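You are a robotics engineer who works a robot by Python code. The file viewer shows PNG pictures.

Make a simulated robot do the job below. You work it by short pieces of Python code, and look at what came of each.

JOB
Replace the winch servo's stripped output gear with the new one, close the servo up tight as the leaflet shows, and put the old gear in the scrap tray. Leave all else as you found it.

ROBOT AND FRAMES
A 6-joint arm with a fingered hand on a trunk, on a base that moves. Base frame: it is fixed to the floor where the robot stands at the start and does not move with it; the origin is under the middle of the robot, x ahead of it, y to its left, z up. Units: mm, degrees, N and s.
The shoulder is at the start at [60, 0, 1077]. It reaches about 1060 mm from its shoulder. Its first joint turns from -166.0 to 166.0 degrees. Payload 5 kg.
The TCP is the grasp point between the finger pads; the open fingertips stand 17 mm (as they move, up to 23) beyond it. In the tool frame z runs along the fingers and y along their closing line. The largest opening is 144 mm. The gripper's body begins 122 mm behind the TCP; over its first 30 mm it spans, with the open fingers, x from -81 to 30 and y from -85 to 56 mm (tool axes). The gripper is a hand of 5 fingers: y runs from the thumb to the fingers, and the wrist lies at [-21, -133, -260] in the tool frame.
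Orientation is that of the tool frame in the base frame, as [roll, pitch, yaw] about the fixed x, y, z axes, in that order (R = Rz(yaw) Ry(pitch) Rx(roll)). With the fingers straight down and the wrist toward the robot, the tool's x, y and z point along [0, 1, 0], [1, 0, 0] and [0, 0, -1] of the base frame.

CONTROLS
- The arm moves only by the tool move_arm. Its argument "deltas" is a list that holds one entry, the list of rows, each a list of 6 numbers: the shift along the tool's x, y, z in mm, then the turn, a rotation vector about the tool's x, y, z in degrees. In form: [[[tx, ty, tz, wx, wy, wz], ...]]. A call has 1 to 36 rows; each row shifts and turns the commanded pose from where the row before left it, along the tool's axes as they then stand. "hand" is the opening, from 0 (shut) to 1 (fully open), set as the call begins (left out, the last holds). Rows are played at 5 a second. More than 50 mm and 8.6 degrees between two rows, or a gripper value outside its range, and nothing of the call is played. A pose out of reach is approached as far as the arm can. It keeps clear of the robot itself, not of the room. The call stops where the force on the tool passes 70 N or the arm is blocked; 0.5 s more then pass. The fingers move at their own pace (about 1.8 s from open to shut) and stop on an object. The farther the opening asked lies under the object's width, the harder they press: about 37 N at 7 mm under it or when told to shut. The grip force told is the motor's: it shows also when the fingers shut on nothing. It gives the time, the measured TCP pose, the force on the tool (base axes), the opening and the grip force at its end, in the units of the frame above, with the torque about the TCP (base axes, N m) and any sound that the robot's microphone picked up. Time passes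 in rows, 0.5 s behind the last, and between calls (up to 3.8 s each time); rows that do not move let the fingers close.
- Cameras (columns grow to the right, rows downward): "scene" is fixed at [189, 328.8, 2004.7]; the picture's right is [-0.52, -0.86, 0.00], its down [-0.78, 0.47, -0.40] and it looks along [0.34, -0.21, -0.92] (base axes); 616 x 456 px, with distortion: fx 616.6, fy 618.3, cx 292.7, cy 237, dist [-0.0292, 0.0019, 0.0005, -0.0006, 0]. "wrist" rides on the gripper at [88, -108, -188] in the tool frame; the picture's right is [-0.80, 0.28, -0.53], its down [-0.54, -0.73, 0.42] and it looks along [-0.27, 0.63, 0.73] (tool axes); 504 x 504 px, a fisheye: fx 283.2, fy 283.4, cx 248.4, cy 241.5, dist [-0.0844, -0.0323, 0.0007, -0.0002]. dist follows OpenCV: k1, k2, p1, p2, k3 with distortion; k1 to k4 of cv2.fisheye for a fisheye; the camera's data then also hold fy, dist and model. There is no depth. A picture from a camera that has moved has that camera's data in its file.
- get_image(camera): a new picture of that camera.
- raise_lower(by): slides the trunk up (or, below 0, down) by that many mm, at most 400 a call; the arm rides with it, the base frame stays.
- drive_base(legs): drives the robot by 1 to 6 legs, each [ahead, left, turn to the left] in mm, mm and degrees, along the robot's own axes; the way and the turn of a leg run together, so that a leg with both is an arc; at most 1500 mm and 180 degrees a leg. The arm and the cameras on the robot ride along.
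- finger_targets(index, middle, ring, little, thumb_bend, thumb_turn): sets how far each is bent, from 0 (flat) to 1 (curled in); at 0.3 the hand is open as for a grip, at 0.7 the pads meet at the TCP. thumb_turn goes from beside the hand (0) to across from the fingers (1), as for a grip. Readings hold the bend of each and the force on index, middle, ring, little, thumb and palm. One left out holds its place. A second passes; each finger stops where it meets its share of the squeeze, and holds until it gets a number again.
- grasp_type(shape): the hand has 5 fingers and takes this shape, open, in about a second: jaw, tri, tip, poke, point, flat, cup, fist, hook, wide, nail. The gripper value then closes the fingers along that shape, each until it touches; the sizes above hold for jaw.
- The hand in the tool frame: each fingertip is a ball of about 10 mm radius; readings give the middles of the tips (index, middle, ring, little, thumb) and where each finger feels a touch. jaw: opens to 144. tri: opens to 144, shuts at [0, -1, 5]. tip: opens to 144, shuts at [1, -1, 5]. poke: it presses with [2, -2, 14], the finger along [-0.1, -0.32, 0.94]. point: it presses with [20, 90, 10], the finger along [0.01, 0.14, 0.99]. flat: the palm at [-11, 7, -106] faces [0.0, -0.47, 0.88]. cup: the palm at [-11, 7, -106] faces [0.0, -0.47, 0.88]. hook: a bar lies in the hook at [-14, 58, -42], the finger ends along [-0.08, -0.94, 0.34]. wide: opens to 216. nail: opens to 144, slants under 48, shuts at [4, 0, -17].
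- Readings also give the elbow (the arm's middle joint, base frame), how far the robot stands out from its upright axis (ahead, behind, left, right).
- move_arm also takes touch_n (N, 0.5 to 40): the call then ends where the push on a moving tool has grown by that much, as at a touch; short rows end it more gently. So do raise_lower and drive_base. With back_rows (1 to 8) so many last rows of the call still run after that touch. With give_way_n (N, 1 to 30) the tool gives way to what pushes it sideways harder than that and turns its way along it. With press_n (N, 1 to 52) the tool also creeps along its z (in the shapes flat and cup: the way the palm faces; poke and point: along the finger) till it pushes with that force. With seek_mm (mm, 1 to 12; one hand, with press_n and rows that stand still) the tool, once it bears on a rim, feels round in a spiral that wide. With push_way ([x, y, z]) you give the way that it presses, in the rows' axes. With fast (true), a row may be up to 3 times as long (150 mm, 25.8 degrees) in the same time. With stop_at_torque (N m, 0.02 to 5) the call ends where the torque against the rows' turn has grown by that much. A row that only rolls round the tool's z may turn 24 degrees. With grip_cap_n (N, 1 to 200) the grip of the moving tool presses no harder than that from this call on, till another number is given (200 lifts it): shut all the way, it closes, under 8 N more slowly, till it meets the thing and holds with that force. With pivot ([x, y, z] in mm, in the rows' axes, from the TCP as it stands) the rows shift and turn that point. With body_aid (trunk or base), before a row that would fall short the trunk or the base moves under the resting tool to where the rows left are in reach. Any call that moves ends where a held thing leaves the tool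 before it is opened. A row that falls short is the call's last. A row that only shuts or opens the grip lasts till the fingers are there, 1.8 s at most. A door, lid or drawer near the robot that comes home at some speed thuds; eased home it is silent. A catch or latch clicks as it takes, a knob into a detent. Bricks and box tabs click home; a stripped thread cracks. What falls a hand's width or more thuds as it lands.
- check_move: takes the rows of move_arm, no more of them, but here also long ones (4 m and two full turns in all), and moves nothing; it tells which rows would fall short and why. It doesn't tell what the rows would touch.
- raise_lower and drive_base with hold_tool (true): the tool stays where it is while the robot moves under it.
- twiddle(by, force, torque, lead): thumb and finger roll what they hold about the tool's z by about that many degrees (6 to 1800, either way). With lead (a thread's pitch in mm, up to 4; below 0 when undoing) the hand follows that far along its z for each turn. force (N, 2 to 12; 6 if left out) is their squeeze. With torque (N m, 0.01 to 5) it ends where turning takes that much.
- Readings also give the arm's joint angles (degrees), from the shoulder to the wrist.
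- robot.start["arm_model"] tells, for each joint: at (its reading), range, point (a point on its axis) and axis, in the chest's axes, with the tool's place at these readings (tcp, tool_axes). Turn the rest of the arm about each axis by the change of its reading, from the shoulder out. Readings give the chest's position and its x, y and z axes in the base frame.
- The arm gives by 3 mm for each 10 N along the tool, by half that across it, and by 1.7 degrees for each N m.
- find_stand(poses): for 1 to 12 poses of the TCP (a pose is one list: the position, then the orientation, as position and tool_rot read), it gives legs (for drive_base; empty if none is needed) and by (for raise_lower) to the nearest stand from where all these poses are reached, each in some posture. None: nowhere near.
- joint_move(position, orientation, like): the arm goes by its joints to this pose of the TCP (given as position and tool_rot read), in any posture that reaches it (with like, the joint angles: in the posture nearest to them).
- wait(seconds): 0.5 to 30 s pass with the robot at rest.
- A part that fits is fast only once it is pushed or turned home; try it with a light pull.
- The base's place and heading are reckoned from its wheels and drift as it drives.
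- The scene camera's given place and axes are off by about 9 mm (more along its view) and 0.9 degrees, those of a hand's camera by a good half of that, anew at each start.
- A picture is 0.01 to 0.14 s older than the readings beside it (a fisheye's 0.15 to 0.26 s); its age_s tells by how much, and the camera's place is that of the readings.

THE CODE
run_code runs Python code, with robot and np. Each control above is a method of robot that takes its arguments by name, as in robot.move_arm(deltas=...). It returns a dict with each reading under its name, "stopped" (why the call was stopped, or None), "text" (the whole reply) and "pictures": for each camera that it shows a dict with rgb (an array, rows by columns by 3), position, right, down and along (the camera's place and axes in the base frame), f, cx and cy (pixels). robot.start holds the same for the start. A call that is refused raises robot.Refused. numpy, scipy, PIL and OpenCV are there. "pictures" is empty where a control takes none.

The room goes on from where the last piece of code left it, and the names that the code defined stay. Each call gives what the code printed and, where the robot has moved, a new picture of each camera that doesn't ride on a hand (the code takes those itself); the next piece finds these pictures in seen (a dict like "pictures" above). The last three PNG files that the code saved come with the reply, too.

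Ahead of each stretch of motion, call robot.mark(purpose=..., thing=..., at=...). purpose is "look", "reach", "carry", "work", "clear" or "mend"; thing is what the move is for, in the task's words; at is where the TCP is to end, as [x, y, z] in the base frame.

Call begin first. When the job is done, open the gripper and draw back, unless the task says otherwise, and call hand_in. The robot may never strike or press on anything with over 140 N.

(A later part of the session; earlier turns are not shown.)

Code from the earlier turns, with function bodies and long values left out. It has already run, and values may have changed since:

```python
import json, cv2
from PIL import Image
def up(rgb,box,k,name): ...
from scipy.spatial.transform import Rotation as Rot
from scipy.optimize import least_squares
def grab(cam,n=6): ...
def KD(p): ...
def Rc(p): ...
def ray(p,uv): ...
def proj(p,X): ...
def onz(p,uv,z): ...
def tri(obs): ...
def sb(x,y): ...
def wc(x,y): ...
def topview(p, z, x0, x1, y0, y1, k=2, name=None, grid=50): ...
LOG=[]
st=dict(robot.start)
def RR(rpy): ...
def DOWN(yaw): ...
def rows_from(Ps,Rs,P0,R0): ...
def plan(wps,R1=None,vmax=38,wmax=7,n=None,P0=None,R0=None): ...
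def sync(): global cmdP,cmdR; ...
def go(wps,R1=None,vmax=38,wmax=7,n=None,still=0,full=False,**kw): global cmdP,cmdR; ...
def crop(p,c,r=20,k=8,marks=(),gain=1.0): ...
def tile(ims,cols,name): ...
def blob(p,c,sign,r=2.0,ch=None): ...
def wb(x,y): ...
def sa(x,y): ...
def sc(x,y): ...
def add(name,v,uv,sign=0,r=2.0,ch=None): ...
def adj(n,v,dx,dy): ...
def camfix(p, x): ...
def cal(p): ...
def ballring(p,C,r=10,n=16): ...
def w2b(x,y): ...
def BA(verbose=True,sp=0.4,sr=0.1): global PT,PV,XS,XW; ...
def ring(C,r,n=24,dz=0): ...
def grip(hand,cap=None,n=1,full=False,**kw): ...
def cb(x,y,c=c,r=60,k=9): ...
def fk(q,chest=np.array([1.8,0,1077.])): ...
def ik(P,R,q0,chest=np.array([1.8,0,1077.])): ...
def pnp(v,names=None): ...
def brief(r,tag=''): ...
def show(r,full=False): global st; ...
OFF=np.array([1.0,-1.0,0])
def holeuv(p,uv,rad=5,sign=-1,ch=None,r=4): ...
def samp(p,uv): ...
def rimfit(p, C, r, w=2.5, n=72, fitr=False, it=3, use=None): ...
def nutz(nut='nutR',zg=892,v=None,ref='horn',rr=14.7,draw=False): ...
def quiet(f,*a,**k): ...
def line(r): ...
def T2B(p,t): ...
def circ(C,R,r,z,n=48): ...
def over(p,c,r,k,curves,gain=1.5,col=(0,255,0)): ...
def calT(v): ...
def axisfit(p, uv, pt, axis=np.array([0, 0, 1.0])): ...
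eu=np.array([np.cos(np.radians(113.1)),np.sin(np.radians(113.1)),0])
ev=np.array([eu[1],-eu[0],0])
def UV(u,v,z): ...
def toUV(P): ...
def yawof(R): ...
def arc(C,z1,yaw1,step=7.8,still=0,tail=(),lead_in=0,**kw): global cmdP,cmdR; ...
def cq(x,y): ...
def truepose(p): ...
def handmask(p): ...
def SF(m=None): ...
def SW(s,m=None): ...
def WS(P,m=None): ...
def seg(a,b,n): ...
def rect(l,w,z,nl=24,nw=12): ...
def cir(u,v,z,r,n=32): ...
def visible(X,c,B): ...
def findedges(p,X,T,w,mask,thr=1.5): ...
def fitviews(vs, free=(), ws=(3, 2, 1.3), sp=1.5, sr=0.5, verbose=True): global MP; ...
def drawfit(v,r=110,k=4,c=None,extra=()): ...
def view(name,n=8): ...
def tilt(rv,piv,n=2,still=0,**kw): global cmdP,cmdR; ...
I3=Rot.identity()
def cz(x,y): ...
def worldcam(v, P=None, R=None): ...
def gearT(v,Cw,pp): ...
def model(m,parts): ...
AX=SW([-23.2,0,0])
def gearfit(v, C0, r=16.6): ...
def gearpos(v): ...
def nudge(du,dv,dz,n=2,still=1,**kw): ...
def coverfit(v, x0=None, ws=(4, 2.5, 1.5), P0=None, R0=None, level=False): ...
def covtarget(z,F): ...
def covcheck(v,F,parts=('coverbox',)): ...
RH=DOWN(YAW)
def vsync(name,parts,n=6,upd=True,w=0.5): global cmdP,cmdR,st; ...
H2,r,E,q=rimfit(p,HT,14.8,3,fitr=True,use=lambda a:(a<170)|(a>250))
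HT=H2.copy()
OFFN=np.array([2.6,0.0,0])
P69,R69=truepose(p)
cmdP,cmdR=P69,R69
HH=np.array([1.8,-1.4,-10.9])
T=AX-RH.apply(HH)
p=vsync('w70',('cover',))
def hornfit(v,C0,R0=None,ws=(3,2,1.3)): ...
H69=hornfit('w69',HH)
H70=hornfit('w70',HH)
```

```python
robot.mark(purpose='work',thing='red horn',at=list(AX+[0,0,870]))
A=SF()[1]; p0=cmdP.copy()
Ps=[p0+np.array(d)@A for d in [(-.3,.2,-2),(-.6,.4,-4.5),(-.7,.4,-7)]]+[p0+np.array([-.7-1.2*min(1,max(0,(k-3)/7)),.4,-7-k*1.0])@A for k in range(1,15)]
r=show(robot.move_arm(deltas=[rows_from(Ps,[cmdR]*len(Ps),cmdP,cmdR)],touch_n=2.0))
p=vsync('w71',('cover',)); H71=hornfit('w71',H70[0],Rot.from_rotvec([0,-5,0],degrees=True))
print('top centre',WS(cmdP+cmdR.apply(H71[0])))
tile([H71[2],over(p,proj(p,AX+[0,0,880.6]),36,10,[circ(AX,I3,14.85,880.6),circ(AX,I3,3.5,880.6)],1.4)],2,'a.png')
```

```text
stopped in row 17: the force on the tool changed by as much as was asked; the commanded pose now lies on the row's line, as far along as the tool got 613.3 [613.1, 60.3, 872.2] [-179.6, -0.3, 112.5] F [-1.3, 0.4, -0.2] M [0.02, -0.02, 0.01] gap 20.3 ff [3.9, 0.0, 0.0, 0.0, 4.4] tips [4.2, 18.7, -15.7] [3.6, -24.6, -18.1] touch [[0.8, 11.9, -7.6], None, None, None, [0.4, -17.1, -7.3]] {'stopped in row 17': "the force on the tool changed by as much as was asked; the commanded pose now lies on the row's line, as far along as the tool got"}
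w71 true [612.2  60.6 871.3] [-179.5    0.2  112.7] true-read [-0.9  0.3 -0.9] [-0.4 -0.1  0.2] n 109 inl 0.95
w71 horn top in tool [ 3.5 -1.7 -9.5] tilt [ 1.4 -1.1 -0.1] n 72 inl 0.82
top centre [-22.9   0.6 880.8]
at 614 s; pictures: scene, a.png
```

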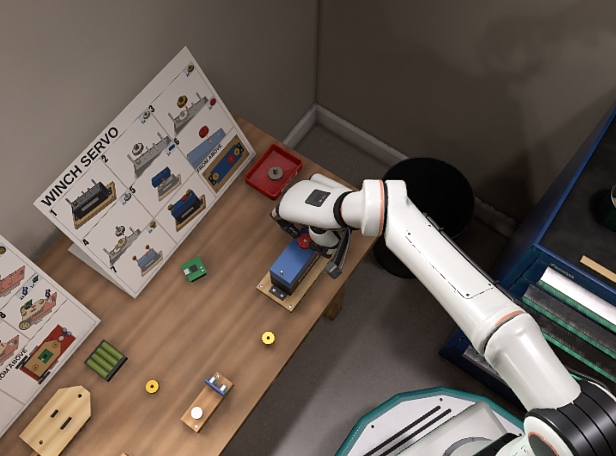

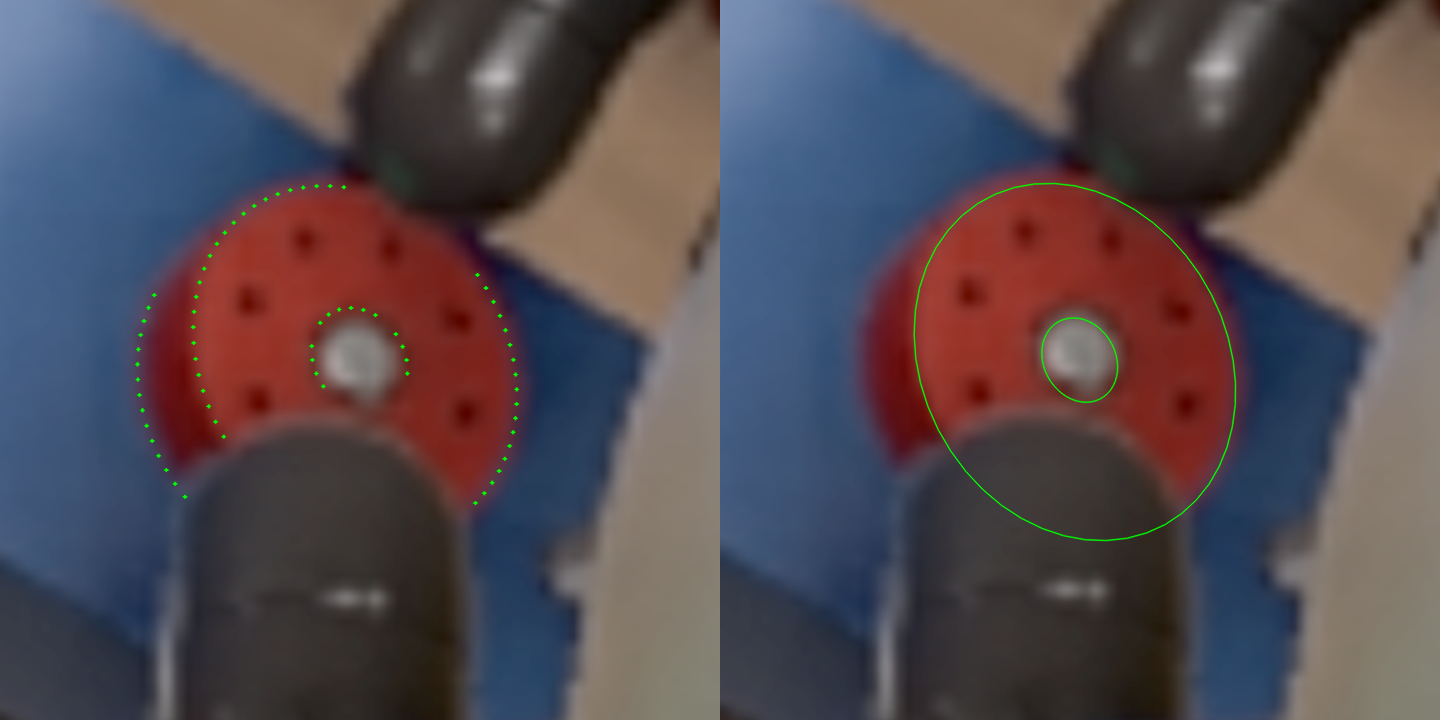

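```python
grip(0.26,None,2)
go([cmdP+[0,0,9]],n=3)
grip(0.11,200,2)
r=nudge(0,0,-11,n=11,still=0,touch_n=10)
p=vsync('w72',('cover',)); H2,rr,E,q=rimfit(p,AX+[0,0,880.6],14.85,2,fitr=True,use=lambda a:((a>70)&(a<150))|((a>250)&(a<330))); print(WS(H2),rr,q,st['wrist_force'])
tile([over(p,proj(p,AX+[0,0,880.6]),36,12,[circ(AX,I3,14.85,880.6),circ(AX,I3,3.5,880.6)],1.4)],1,'a.png')
```

```text
615.4 [613.2, 60.3, 872.2] [-179.6, -0.2, 112.5] F [0.1, 0.0, -0.01] M [-0.01, -0.03, -0.03] gap 36.6 ff [0.1, 0.1, 0.0, 0.1, 0.1]  
 616.4 [611.9, 60.7, 881.0] [-179.6, -0.2, 112.5] F [0.4, 0.9, -0.1] M [0.02, 0.03, -0.02] gap 36.6 ff [0.1, 0.0, 0.0, 0.0, 0.1]  
 618.1 [613.8, 61.5, 881.2] [-179.6, -0.2, 112.5] F [0.01, 0.03, -0.03] M [-0.02, -0.03, 0.0] gap 14.2 ff [0.0, 0.0, 0.1, 0.1, 0.0]  
 620.5 [612.9, 59.5, 871.2] [-179.6, -0.1, 112.5] F [-1.3, 0.1, 8.8] M [0.02, 0.05, 0.02] gap 17.3 ff [1.6, 0.0, 0.0, 0.0, 7.4] tips [4.2, 18.8, -16.1] [3.4, -19.2, -19.4] touch [[1.9, 11.9, -7.5], None, None, None, [1.1, -10.6, -8.6]] 
w72 true [611.6  60.2 872.6] [-179.6    0.2  112.6] true-read [-1.1  0.7  1. ] [-0.3 -0.1  0.1] n 110 inl 0.98
[-22.9  -0.3 880.6] 15.147753933226491 0.8333333333333334 [-1.2, 0.2, 8.6]
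at 621 s; pictures: scene, a.png
```

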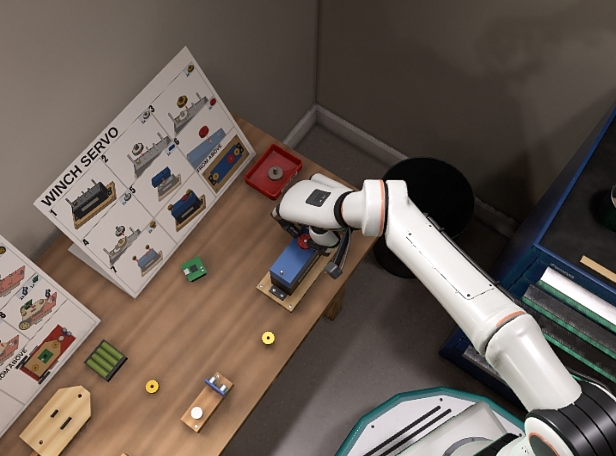

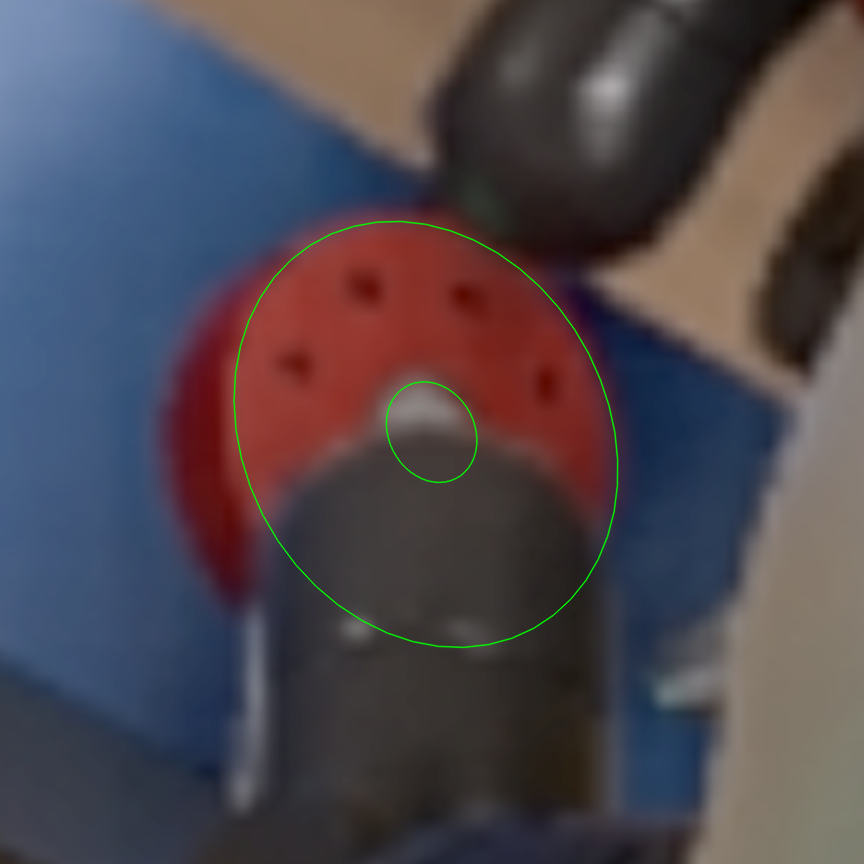

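```python
robot.mark(purpose='clear',thing='red horn',at=list(AX+[0,0,912]))
sync(); cmdP=cmdP-[0,0,2.0]
go([cmdP+[0,0,42]],vmax=14,hand=0.3)
p=vsync('w73',('cover','horn'))
im1=drawfit('w73',50,7,proj(p,AX+[0,0,875]))
fitviews({'w12':('cover',)},ws=(4,2,1.3)); q=cal('w12'); t=calT('w12'); uv=proj(t,np.array([0,0,10.]))-60+(np.array([524,461])+.5)/8
NR,rr,E,qq=rimfit(q,onz(q,uv,802.5),12.1,2,fitr=True); print(NR,rr,qq)
robot.mark(purpose='reach',thing='right thumb nut',at=[NR[0],NR[1],802])
show(robot.grasp_type(shape='tip'))
T=NR-RH.apply(OFF); T[2]=0
go([UV(-250,572,915),T+[0,0,870],T+[0,0,828]],RH,vmax=26,hand=0.27)
p=vsync('w74',('cover','horn'))
N2,rr,E,qq=rimfit(p,NR,12.1,3,fitr=True,use=lambda a:(a<160)|(a>280)); print(N2,rr,qq)
tile([im1,over(p,proj(p,NR),35,10,[circ(N2,I3,12.1,0),circ(N2,I3,12.1,-10),circ(N2,I3,6.5,-24)],1.4)],2,'a.png')
```

```text
622.5 [610.3, 59.3, 910.3] [-179.6, -0.1, 112.5] F [-0.2, 0.1, -0.7] M [0.0, 0.0, -0.02] gap 43.0 ff [0.1, 0.0, 0.1, 0.0, 0.0]  
w73 true [611.1  60.  911.5] [-179.7    0.1  112.6] true-read [1.1 0.7 0.4] [-0.1 -0.1  0.1] n 154 inl 0.92
w12 true [624.9 -51.1 801.2] [-179.4   -0.1  113.1] true-read [-1.5 -0.5  1.6] [-0.3  0.4  0.2] n 138 inl 0.90
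[623.4 -51.3 802.5] 12.1100593842358 0.8055555555555556
 623.9 [610.0, 59.3, 911.0] [-179.6, -0.1, 112.5] F [-0.3, -0.6, -0.7] M [0.01, 0.02, 0.04] gap 135.6 ff (0.0, 0.1)  
 626.7 [625.4, -51.4, 826.5] [-179.9, 0.0, 112.7] F [-0.2, -0.4, 0.8] M [-0.04, 0.01, -0.03] gap 38.2 ff (0.1, 0.0)  
w74 true [624.7 -51.8 827.6] [-179.6    0.2  112.7] true-read [-0.6 -0.4  1. ] [-0.4  0.2  0.1] n 173 inl 0.94
[622.4 -51.7 802.5] 12.138868404935254 0.8297872340425532
at 627 s; pictures: scene, a.png
```

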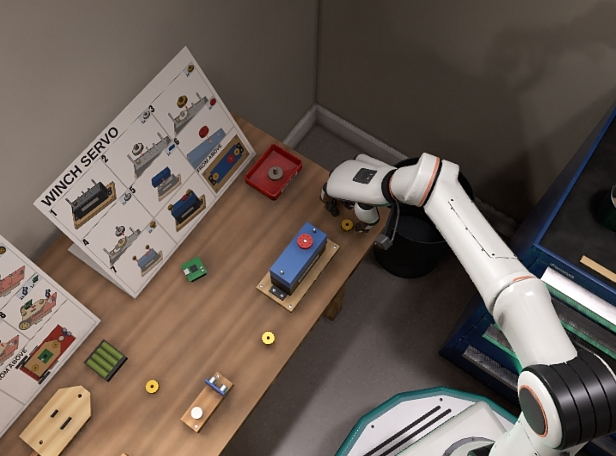

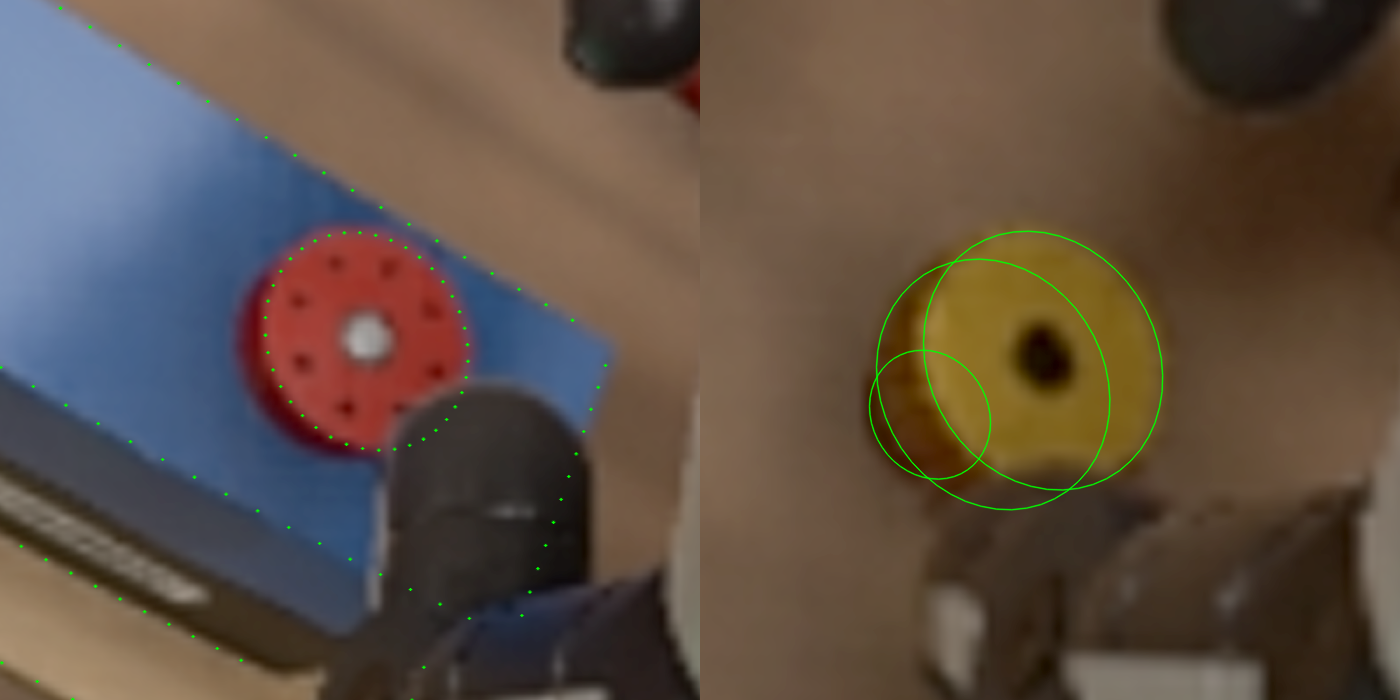

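```python
NR=N2.copy(); OFF=np.array([0.8,-1.3,0]); T=NR-RH.apply(OFF); T[2]=802.3
go([T],RH,vmax=8,hand=0.23,touch_n=3,still=1)
grip(0,9,4)
p=vsync('w75',('cover','horn'))
def nutfit(v,C0,R0=None,ws=(2.5,1.8,1.3),st_=6,rn=7.0):
    t=calT(v); t['f32']=t['rgb'].astype(np.float32); R0=Rot.identity() if R0 is None else R0
    m=np.zeros((504,504),np.uint8); I=lambda x:tuple(int(round(a)) for a in x); b=proj(t,t['tips'][4])
    cv2.circle(m,I(b),15,1,-1); cv2.line(m,I(b+[6,4]),I(b+[50,8]),1,34); mask=m>0
    X1,T1=cir(0,0,0,12.1,72); X2,T2=cir(0,0,10,12.1,72); X3,T3=cir(0,0,0,2.8,16); X4,T4=cir(0,0,24,rn,48); x=np.zeros(5)
    for w in ws:
        R=Rot.from_rotvec([x[0],x[1],0],degrees=True)*R0; C=C0+x[2:]; cam=R.inv().apply(t['position']-C)
        def outside(X,z,r):
            s=(z-X[:,2])/(cam[2]-X[:,2]); Q=X+(cam-X)*s[:,None]; return np.hypot(Q[:,0],Q[:,1])>r
        v2=outside(X2,0,13.5); v2&=np.array([True]*72); v4=outside(X4,10,12.9)
        X=np.vstack([X1,X2[v2],X3,X4[v4]]); T=np.vstack([T1,T2[v2],T3,T4[v4]]); e,n,ok=findedges(t,C+R.apply(X),R.apply(T),w,mask,.8)
        def f(x):
            R=Rot.from_rotvec([x[0],x[1],0],degrees=True)*R0; d=((proj(t,C0+x[2:]+R.apply(X[ok]))-e[ok])*n[ok]).sum(1)/.3
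            return np.r_[np.sign(d)*np.sqrt(2*np.log1p(d*d/2)),x[:2]/st_,x[2]/1.5,x[3]/.8,x[4]/.3]
        s=least_squares(f,x); x=s.x
    R=Rot.from_rotvec([x[0],x[1],0],degrees=True)*R0; C=C0+x[2:]
    print(v,'nut top in tool',C,'tilt',R.as_rotvec(degrees=True),'n',ok.sum(),'inl %.2f'%np.mean(np.abs(s.fun[:-5])<1.2))
    return C,R,over(t,proj(t,C+[0,0,6]),28,12,[circ(C,R,12.1,0),circ(C,R,12.1,10),circ(C,R,rn,24)],1.5)
C75=cmdR.inv().apply(NR-cmdP); print(C75)
N75=nutfit('w75',C75); tile([N75[2],crop(calT('w75'),proj(calT('w75'),N75[0]+[0,0,6]),28,12,gain=1.5)],2,'a.png')
```

```text
628.9 [624.3, -51.9, 802.2] [179.7, -0.4, 112.7] F [0.1, -0.5, -0.8] M [0.0, -0.01, -0.01] gap 32.7 ff (0.0, 0.0)  
 631.0 [624.3, -51.9, 802.2] [179.7, -0.4, 112.7] F [-0.1, 0.09, -0.1] M [0.01, 0.01, 0.02] gap 21.8 ff (6.5, 6.6) tips [0.9, 20.4, 5.1] [0.8, -21.6, 4.1] touch [[-0.9, 13.0, 5.0], None, None, None, [2.0, -11.8, 3.9]] 
w75 true [623.1 -52.2 802.7] [-179.9   -0.1  112.7] true-read [-1.2 -0.3  0.5] [-0.4  0.2 -0. ] n 174 inl 0.97
[ 0.7 -0.4  0.3]
w75 nut top in tool [1.  1.9 0.3] tilt [0.5 1.7 0. ] n 106 inl 0.80
at 632 s; pictures: scene, a.png
```

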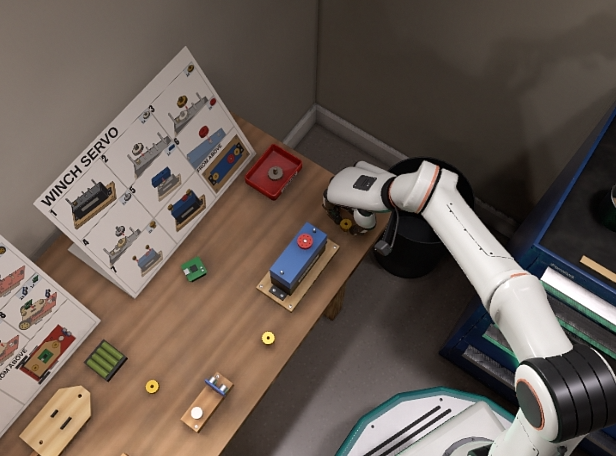

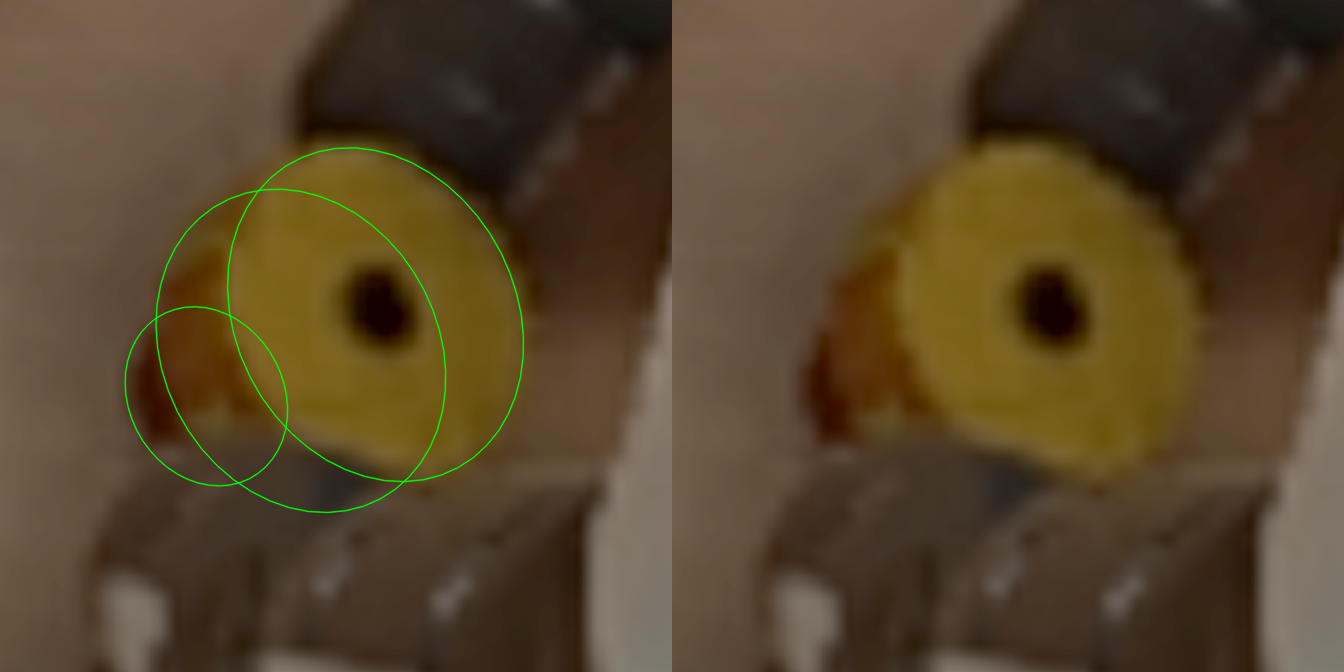

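```python
SR=SW([-54.5,0,0]); SL=SW([54.5,0,0])
robot.mark(purpose='carry',thing='right thumb nut',at=list(SR+[0,0,901]))
R150=DOWN(150); T=SR-R150.apply([1,1.5,0]); T[2]=0
go([cmdP+[0,0,50],UV(-275,562,905),T+[0,0,922]-15*eu,T+[0,0,909]],R150,vmax=22)
p=vsync('w76',('cover','horn'))
N76=nutfit('w76',N75[0],rn=6.6)
def nutw(N,P=None,R=None):
    P=cmdP if P is None else P; R=cmdR if R is None else R
    return WS(P+R.apply(N[0])),WS(P+R.apply(N[0]+N[1].apply([0,0,24])))
print(nutw(N76))
ref=[nutfit(v,np.array(c),rn=6.6) for v,c in(('w8',[1.4,-2.5,-.9]),('w5',[1,-.5,0]),('w11',[1,-1.7,-1]),('w16',[1,-1,-2]))]
tile([N76[2],crop(calT('w76'),proj(calT('w76'),N76[0]+[0,0,6]),28,12,gain=1.5)]+[a[2] for a in ref],3,'a.png')
```

```text
634.5 [622.0, 31.9, 908.2] [179.3, 0.0, 150.3] F [-0.3, -0.3, -0.3] M [0.0, 0.02, 0.01] gap 20.7 ff (6.6, 6.5) tips [0.9, 20.4, 5.1] [-1.7, -21.0, 3.2] touch [[-1.1, 12.6, 5.5], None, None, None, [1.0, -12.2, 3.8]] 
w76 true [622.2  31.4 908.9] [179.4   0.  150.4] true-read [ 0.1 -0.3  0.6] [-0.1  0.   0.1] n 167 inl 0.93
w76 nut top in tool [0.8 2.  0.2] tilt [ 3.6 -0.8  0. ] n 106 inl 0.75
(array([-55.3,   1.3, 908.7]), array([-56.4,   0.5, 884.7]))
w8 nut top in tool [ 1.1 -2.3 -0.9] tilt [-0.1  0.7  0. ] n 101 inl 0.95
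w5 nut top in tool [ 2.6 -0.9  0.5] tilt [1.2 0.9 0. ] n 112 inl 0.74
w11 nut top in tool [ 0.5 -1.9 -0.8] tilt [2.8 1.7 0. ] n 105 inl 0.84
w16 nut top in tool [ 1.2 -1.5 -2.2] tilt [-1.9  2.1  0. ] n 104 inl 0.70
at 635 s; pictures: scene
```

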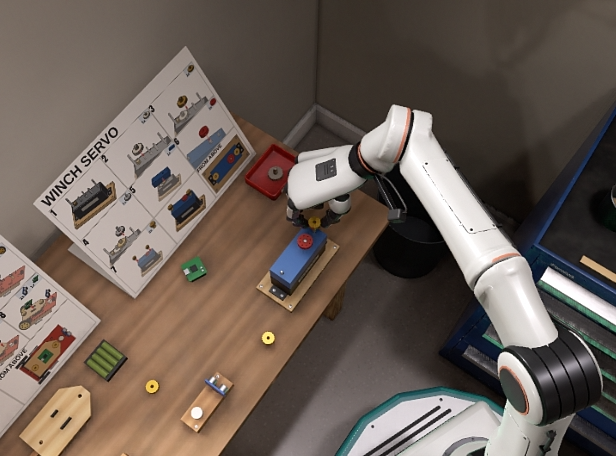

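```python
tile([cv2.resize(a,(500,500)) for a in [N76[2],crop(calT('w76'),proj(calT('w76'),N76[0]+[0,0,6]),28,12,gain=1.5)]+[a[2] for a in ref]],3,'a.png')
p=cal('w76'); Image.fromarray(over(p,proj(p,SR+[0,0,890]),40,11,[circ(SR,I3,2.5,879.4),circ(SR,I3,3.5,868.9)],1.5)).save('b.png')
```

```text
at 635 s; pictures: a.png, b.png
```

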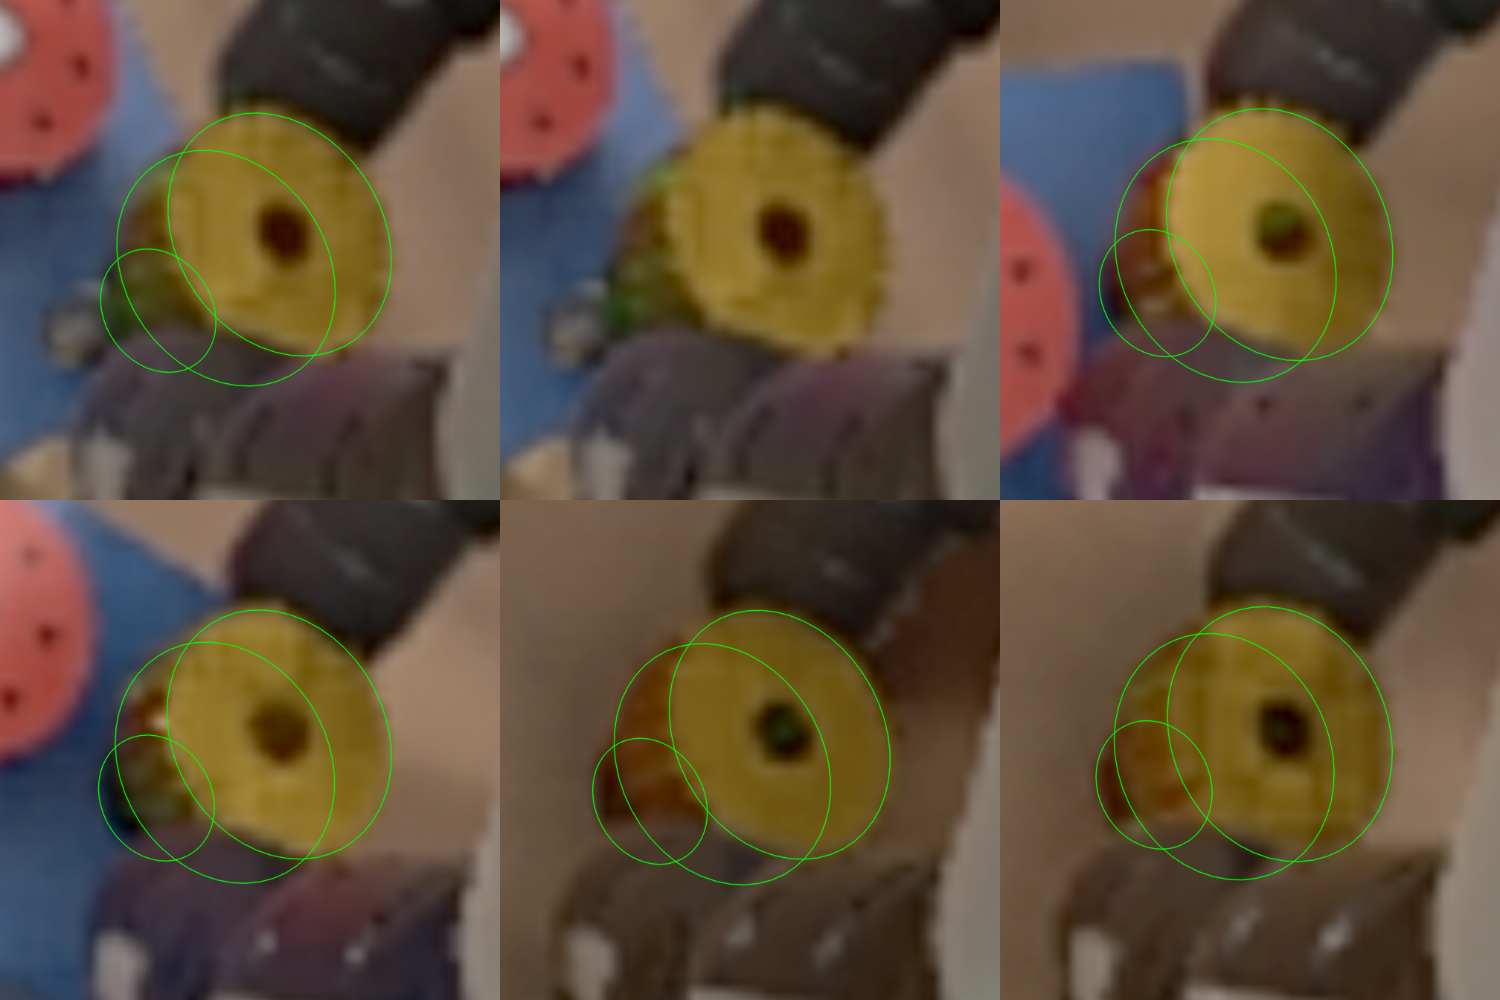

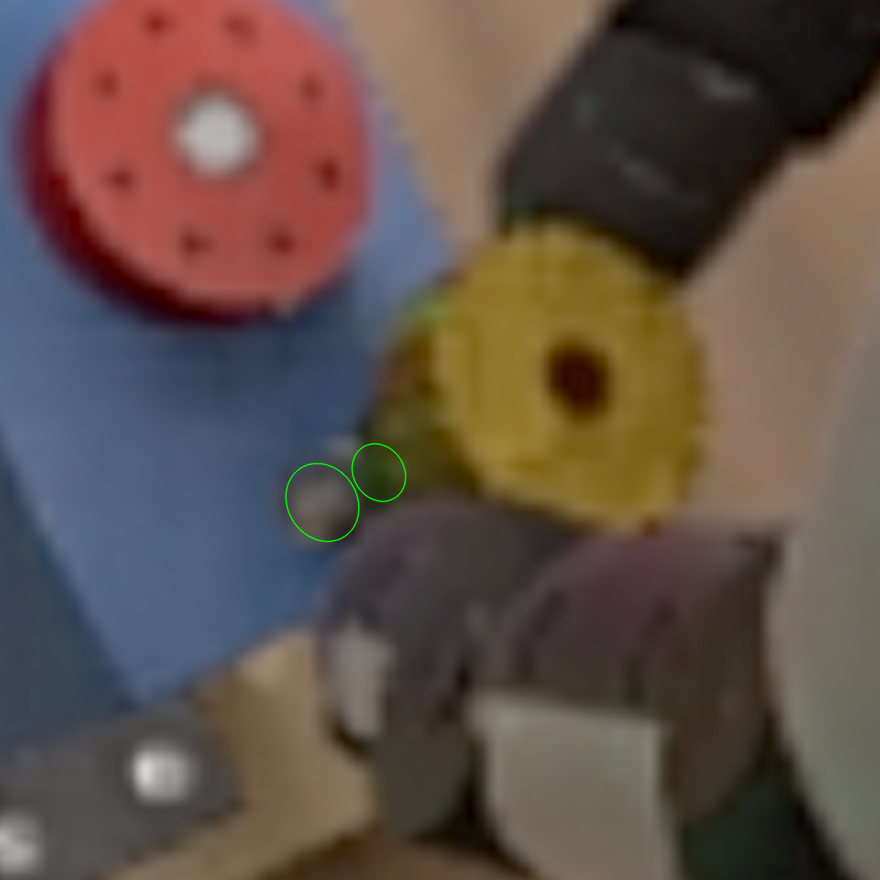

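```python
for v in('w68','w33','w14','w74','w75'):
    p=cal(v); uv=proj(p,SR+[0,0,879.4])
    try:
        C,rr,E,q=rimfit(p,SR+[0,0,879.4],2.1,1.0,fitr=True,n=36); print(v,WS(C),round(rr,2),round(q,2))
    except Exception as e: print(v,e)
SR=SW([-54.3,0,0]); SL=SW([54.8,0,0])
TILT=Rot.from_rotvec([-2.7,0,0],degrees=True)
NN=(np.array([0.8,1.9,0.2]),TILT.inv()); NB=NN[0]+NN[1].apply([0,0,24])
RT=DOWN(150)*TILT
go([SR+[0,0,882]-RT.apply(NB)],RT,n=3,still=1)
p=vsync('w77',('cover','horn'),upd=False); P,R=truepose(p)
N77=nutfit('w77',NN[0],NN[1],rn=6.6,st_=2); print(nutw(N77,P,R),nutw(NN,P,R))
Image.fromarray(over(p,proj(p,SR+[0,0,890]),32,14,[circ(SR,I3,2.5,879.4),circ(SR,I3,3.5,868.9),circ(SR,I3,6.6,882),circ(SR,I3,12.1,906)],1.5)).save('b.png')
```

```text
w68 [-53.8  -0.1 879.4] 2.01 1.0
w33 [-54.8  -0.2 879.4] 2.04 1.0
w14 [-54.1   0.1 879.4] 1.98 1.0
w74 [-54.   -0.1 879.4] 1.95 0.97
w75 [-53.8   0.1 879.4] 1.93 0.97
 635.9 [620.4, 31.3, 906.2] [177.6, -0.1, 149.9] F [0.5, -0.3, 0.2] M [0.0, 0.01, -0.03] gap 22.2 ff (6.8, 6.7) tips [0.9, 20.4, 5.1] [-0.4, -19.8, 2.9] touch [[-0.8, 13.1, 4.3], None, None, None, [1.0, -11.6, 3.5]] 
w77 true [621.3  32.5 906.2] [177.8  -0.1 149.8] true-read [ 0.9  1.2 -0. ] [-0.2 -0.  -0.1] n 167 inl 0.93
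w77 nut top in tool [ 0.8  2.2 -0. ] tilt [ 2.9  0.1 -0. ] n 103 inl 0.74
(array([-53.9,   1.1, 906.3]), array([-54. ,   0.8, 882.3])) (array([-54.1,   0.8, 906. ]), array([-54.2,   0.6, 882. ]))
at 636 s; pictures: scene, b.png
```

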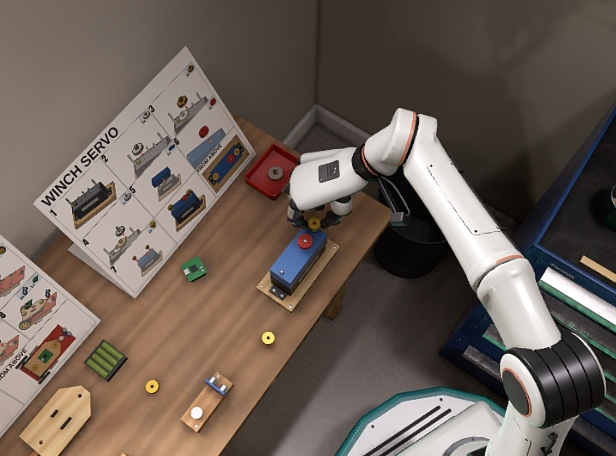

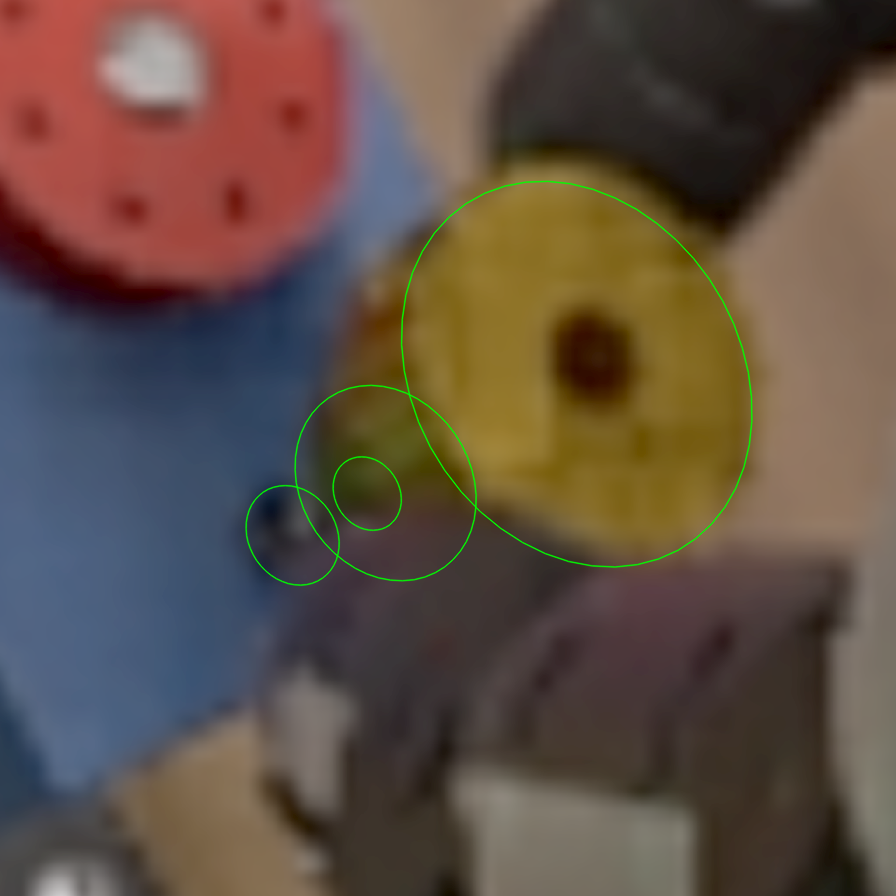

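```python
robot.mark(purpose='work',thing='right thumb nut',at=list(SR+[0,0,893]))
A=SF()[1]; p0=cmdP.copy()
Ps=[p0+np.array([0,-.8,0])@A]*2+[p0+np.array([0,-.8,-k*.9])@A for k in range(1,15)]
r=show(robot.move_arm(deltas=[rows_from(Ps,[cmdR]*len(Ps),cmdP,cmdR)],touch_n=2.0))
p=vsync('w78',('cover','horn')); P,R=truepose(p)
N78=nutfit('w78',N77[0],N77[1],rn=6.6,st_=2); print(nutw(N78,P,R),st['wrist_force'])
Image.fromarray(over(p,proj(p,SR+[0,0,885]),32,14,[circ(SR,I3,6.6,872.4),circ(SR,I3,12.1,896.4)],1.5)).save('b.png')
```

```text
stopped in row 15: the force on the tool changed by as much as was asked; the commanded pose now lies on the row's line, as far along as the tool got 639.9 [620.2, 33.2, 896.3] [177.6, -0.2, 149.9] F [1.2, -0.4, -1.3] M [-0.02, 0.0, 0.0] gap 22.2 ff (7.6, 6.6) tips [1.3, 19.8, 5.0] [1.4, -19.9, 4.3] touch [[-0.2, 12.7, 4.4], None, None, None, [2.5, -11.6, 3.6]] {'stopped in row 15': "the force on the tool changed by as much as was asked; the commanded pose now lies on the row's line, as far along as the tool got"}
w78 true [621.2  32.2 895.6] [177.9  -0.1 149.8] true-read [ 0.9 -1.  -0.7] [-0.3  0.1 -0.1] n 155 inl 0.95
w78 nut top in tool [ 1.3  1.8 -0.2] tilt [ 3.   1.5 -0. ] n 97 inl 0.75
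(array([-54. ,   0.2, 895.8]), array([-53.6,  -0.5, 871.8])) [2.5, 0.0, -2.7]
at 640 s; pictures: scene, b.png
```

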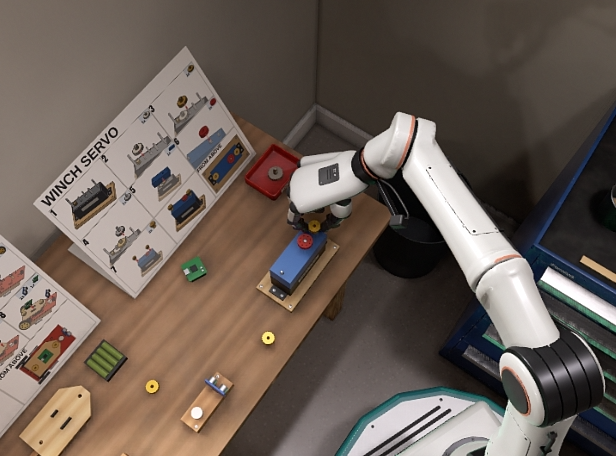

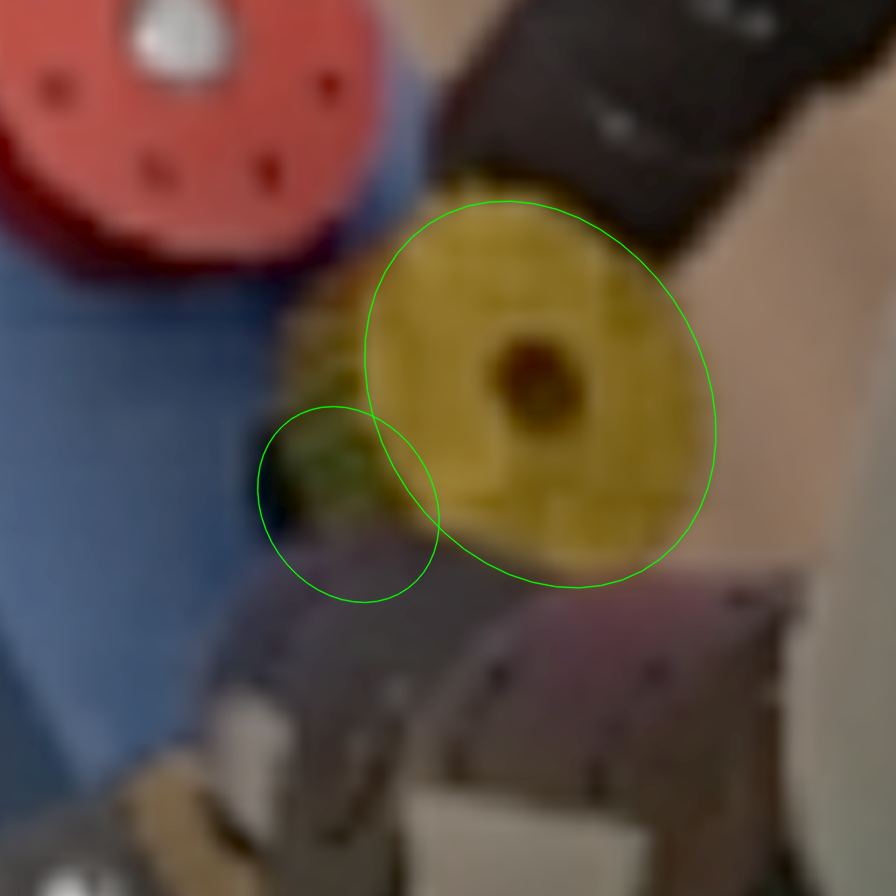

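```python
BASET=Rot.from_rotvec([-2.2,0,0],degrees=True); OFF3=np.array([1.1,1.3,4.7])
def arc(C,z1,yaw1,step=7.8,still=0,tail=(),lead_in=0,**kw):
    # z1: height of the pinch point
    global cmdP,cmdR
    C=np.array(C[:2],float); y0=yawof(cmdR); ang=abs(yaw1-y0); err=((DOWN(y0)*BASET).inv()*cmdR).as_rotvec()
    n=max(2,int(np.ceil(ang/step))+2); w=np.ones(n)
    if n>=6: w[[0,-1]]=.35; w[[1,-2]]=.75
    u=np.cumsum(w)/w.sum()
    Rs=[DOWN(y0+(yaw1-y0)*x)*BASET*Rot.from_rotvec(err*(1-x)) for x in u]
    c0=cmdP+cmdR.apply(OFF3); c1=np.r_[C,z1]
    Ps=[c0+(c1-c0)*x-R.apply(OFF3) for x,R in zip(u,Rs)]
    for dz in tail: Ps.append(Ps[-1]+[0,0,dz]); Rs.append(Rs[-1])
    r=show(robot.move_arm(deltas=[[[0.]*6]*lead_in+rows_from(Ps,Rs,cmdP,cmdR)+[[0.]*6]*still],**kw))
    if r['stopped']: sync()
    else: cmdP,cmdR=np.array(Ps[-1]),Rs[-1]
    return r
cmdP=cmdP+np.array([-.4,0,.8]); SR=SW([-54.0,0,0])
zP=(cmdP+cmdR.apply(OFF3))[2]; print(cmdP+cmdR.apply(OFF3),SR)
r=arc(SR,zP-2.2,76,still=3,stop_at_torque=0.12)
p=vsync('w79',('cover','horn'),upd=False); P,R=truepose(p); print(WS(P+R.apply(OFF3)),WS(cmdP+cmdR.apply(OFF3)))
N79=nutfit('w79',N78[0],N78[1],rn=6.6,st_=2); print(nutw(N79,P,R))
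r=go([cmdP+[0,0,3.2]],n=2,still=3)
Image.fromarray(over(p,proj(p,SR+[0,0,885]),32,14,[circ(SR,I3,6.6,872.0),circ(SR,I3,12.1,896.0)],1.5)).save('b.png')
```

```text
[620.6  34.  891.7] [620.8  34.3   0. ]
 643.5 [618.7, 33.5, 894.9] [177.3, -0.6, 75.9] F [0.51, -2.67, 0.74] M [-0.01, 0.0, -0.01] gap 22.3 ff (7.4, 6.4) tips [1.4, 20.9, 6.6] [1.4, -19.9, 4.3] touch [[-0.1, 12.4, 5.3], None, None, None, [1.9, -11.2, 4.1]] 
w79 true [618.   34.  895.5] [176.9  -0.5  76. ] true-read [-0.7  0.5  0.6] [-0.2 -0.4 -0. ] n 169 inl 0.77
[-53.2  -0.7 890.9] [-54.    0.  889.5]
w79 nut top in tool [ 0.9  2.3 -0.3] tilt [ 2.9  0.6 -0. ] n 98 inl 0.91
(array([-53.9,  -0.3, 895.9]), array([-53.6,   0.1, 871.9]))
 645.1 [619.1, 33.3, 895.7] [177.4, -0.6, 75.9] F [0.93, -3.03, -4.18] M [0.01, 0.01, 0.02] gap 22.2 ff (7.2, 5.8) tips [1.4, 20.9, 6.6] [1.4, -19.9, 4.3] touch [[0.4, 13.3, 4.4], None, None, None, [2.3, -11.8, 4.5]]
at 645 s; pictures: scene, b.png
```

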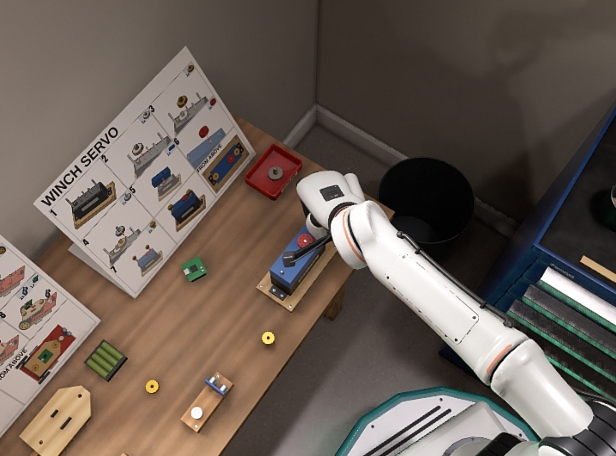

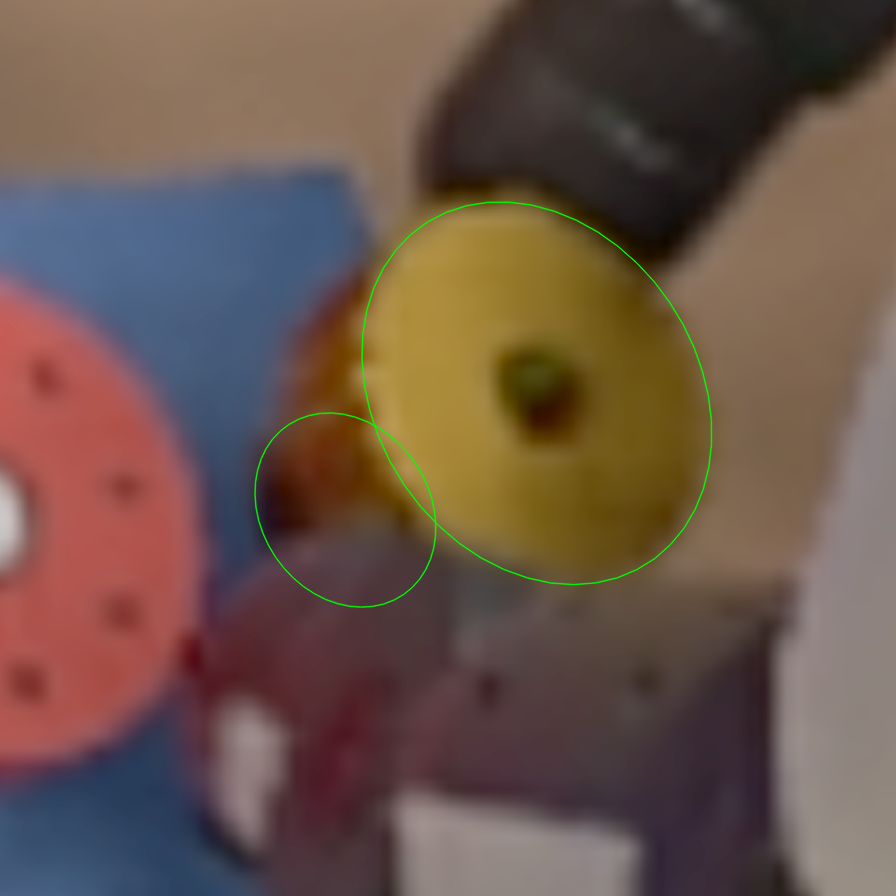

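```python
zP=889.8; totR=74
def nuttop(S_,zg,parts=('cover','horn')):
    p=quiet(vsync,'tmp',parts,4,False,0); N,rr,E,q=rimfit(p,S_+[0,0,zg],12.1,1.8); uv=proj(p,N); X=axisfit(p,uv,S_); return X[2],np.linalg.norm(X[:2]-S_[:2])
for i in range(10):
    quiet(arc,SR,zP,152,hand=0.235,lead_in=2)
    zP-=.17
    r=quiet(arc,SR+[.1,-.6,0],zP,75,still=3,hand=0,lead_in=3,grip_cap_n=9,stop_at_torque=0.12); totR+=152-yawof(cmdR)
    print(round(totR),line(r),'top %.1f miss %.1f'%nuttop(SR,zP+6))
    if r['stopped'] or np.abs(r['mean force']).max()>8: break
```

```text
151  t654 [620.0, 33.5, 894.5] F[2.43, 0.41, 0.3] Mz 0.05 gap 18.7 ff 9.7 7.3 touch [0.7, 12.2, 6.0] [-0.5, -12.1, 3.8]  top 895.6 miss 0.1
228  t663 [619.3, 32.5, 894.4] F[2.85, 0.6, -0.22] Mz -0.01 gap 17.8 ff 9.5 6.9 touch [0.4, 13.7, 5.6] [2.1, -10.5, 4.6]  top 895.4 miss 0.1
305  t672 [618.8, 35.1, 895.3] F[2.54, -0.06, 0.19] Mz 0.02 gap 21.2 ff 8.8 6.3 touch [1.2, 13.2, 5.1] [0.1, -10.7, 4.0]  top 895.3 miss 0.0
382  t680 [618.3, 33.9, 895.5] F[2.47, -0.47, 0.19] Mz 0.04 gap 20.3 ff 8.8 5.8 touch [-0.4, 12.7, 6.9] [2.4, -11.5, 3.8]  top 895.0 miss 0.0
459  t689 [618.3, 33.9, 895.6] F[3.02, 0.3, 0.24] Mz 0.02 gap 20.3 ff 10.2 6.0 touch [2.2, 12.9, 5.5] [0.1, -10.7, 3.7]  top 894.8 miss 0.0
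536  t698 [618.3, 32.8, 896.0] F[2.16, -0.19, 0.01] Mz 0.01 gap 18.4 ff 9.5 7.0 touch [-0.3, 13.9, 6.1] [2.4, -11.0, 3.9]  top 894.6 miss 0.0
613  t707 [619.3, 32.6, 894.6] F[3.04, 1.07, 0.32] Mz 0.03 gap 19.9 ff 9.3 6.6 touch [-0.2, 13.9, 5.6] [-0.4, -11.3, 3.9]  top 894.4 miss 0.2
690  t716 [620.2, 32.4, 895.2] F[2.68, 1.0, -0.52] Mz 0.03 gap 18.6 ff 9.1 5.9 touch [0.3, 13.0, 6.4] [4.4, -12.8, 4.1]  top 894.1 miss 0.0
767  t724 [620.2, 32.4, 894.5] F[2.91, 0.49, 0.07] Mz 0.06 gap 19.5 ff 9.3 6.2 touch [0.8, 13.0, 6.6] [-1.6, -12.1, 3.3]  top 894.1 miss 0.0
844  t733 [619.0, 32.1, 894.3] F[4.73, 0.46, 0.05] Mz 0.03 gap 16.9 ff 11.1 6.4 touch [-0.3, 13.2, 6.5] [2.0, -10.9, 3.8]  top 894.0 miss 0.1
at 733 s; pictures: scene
```

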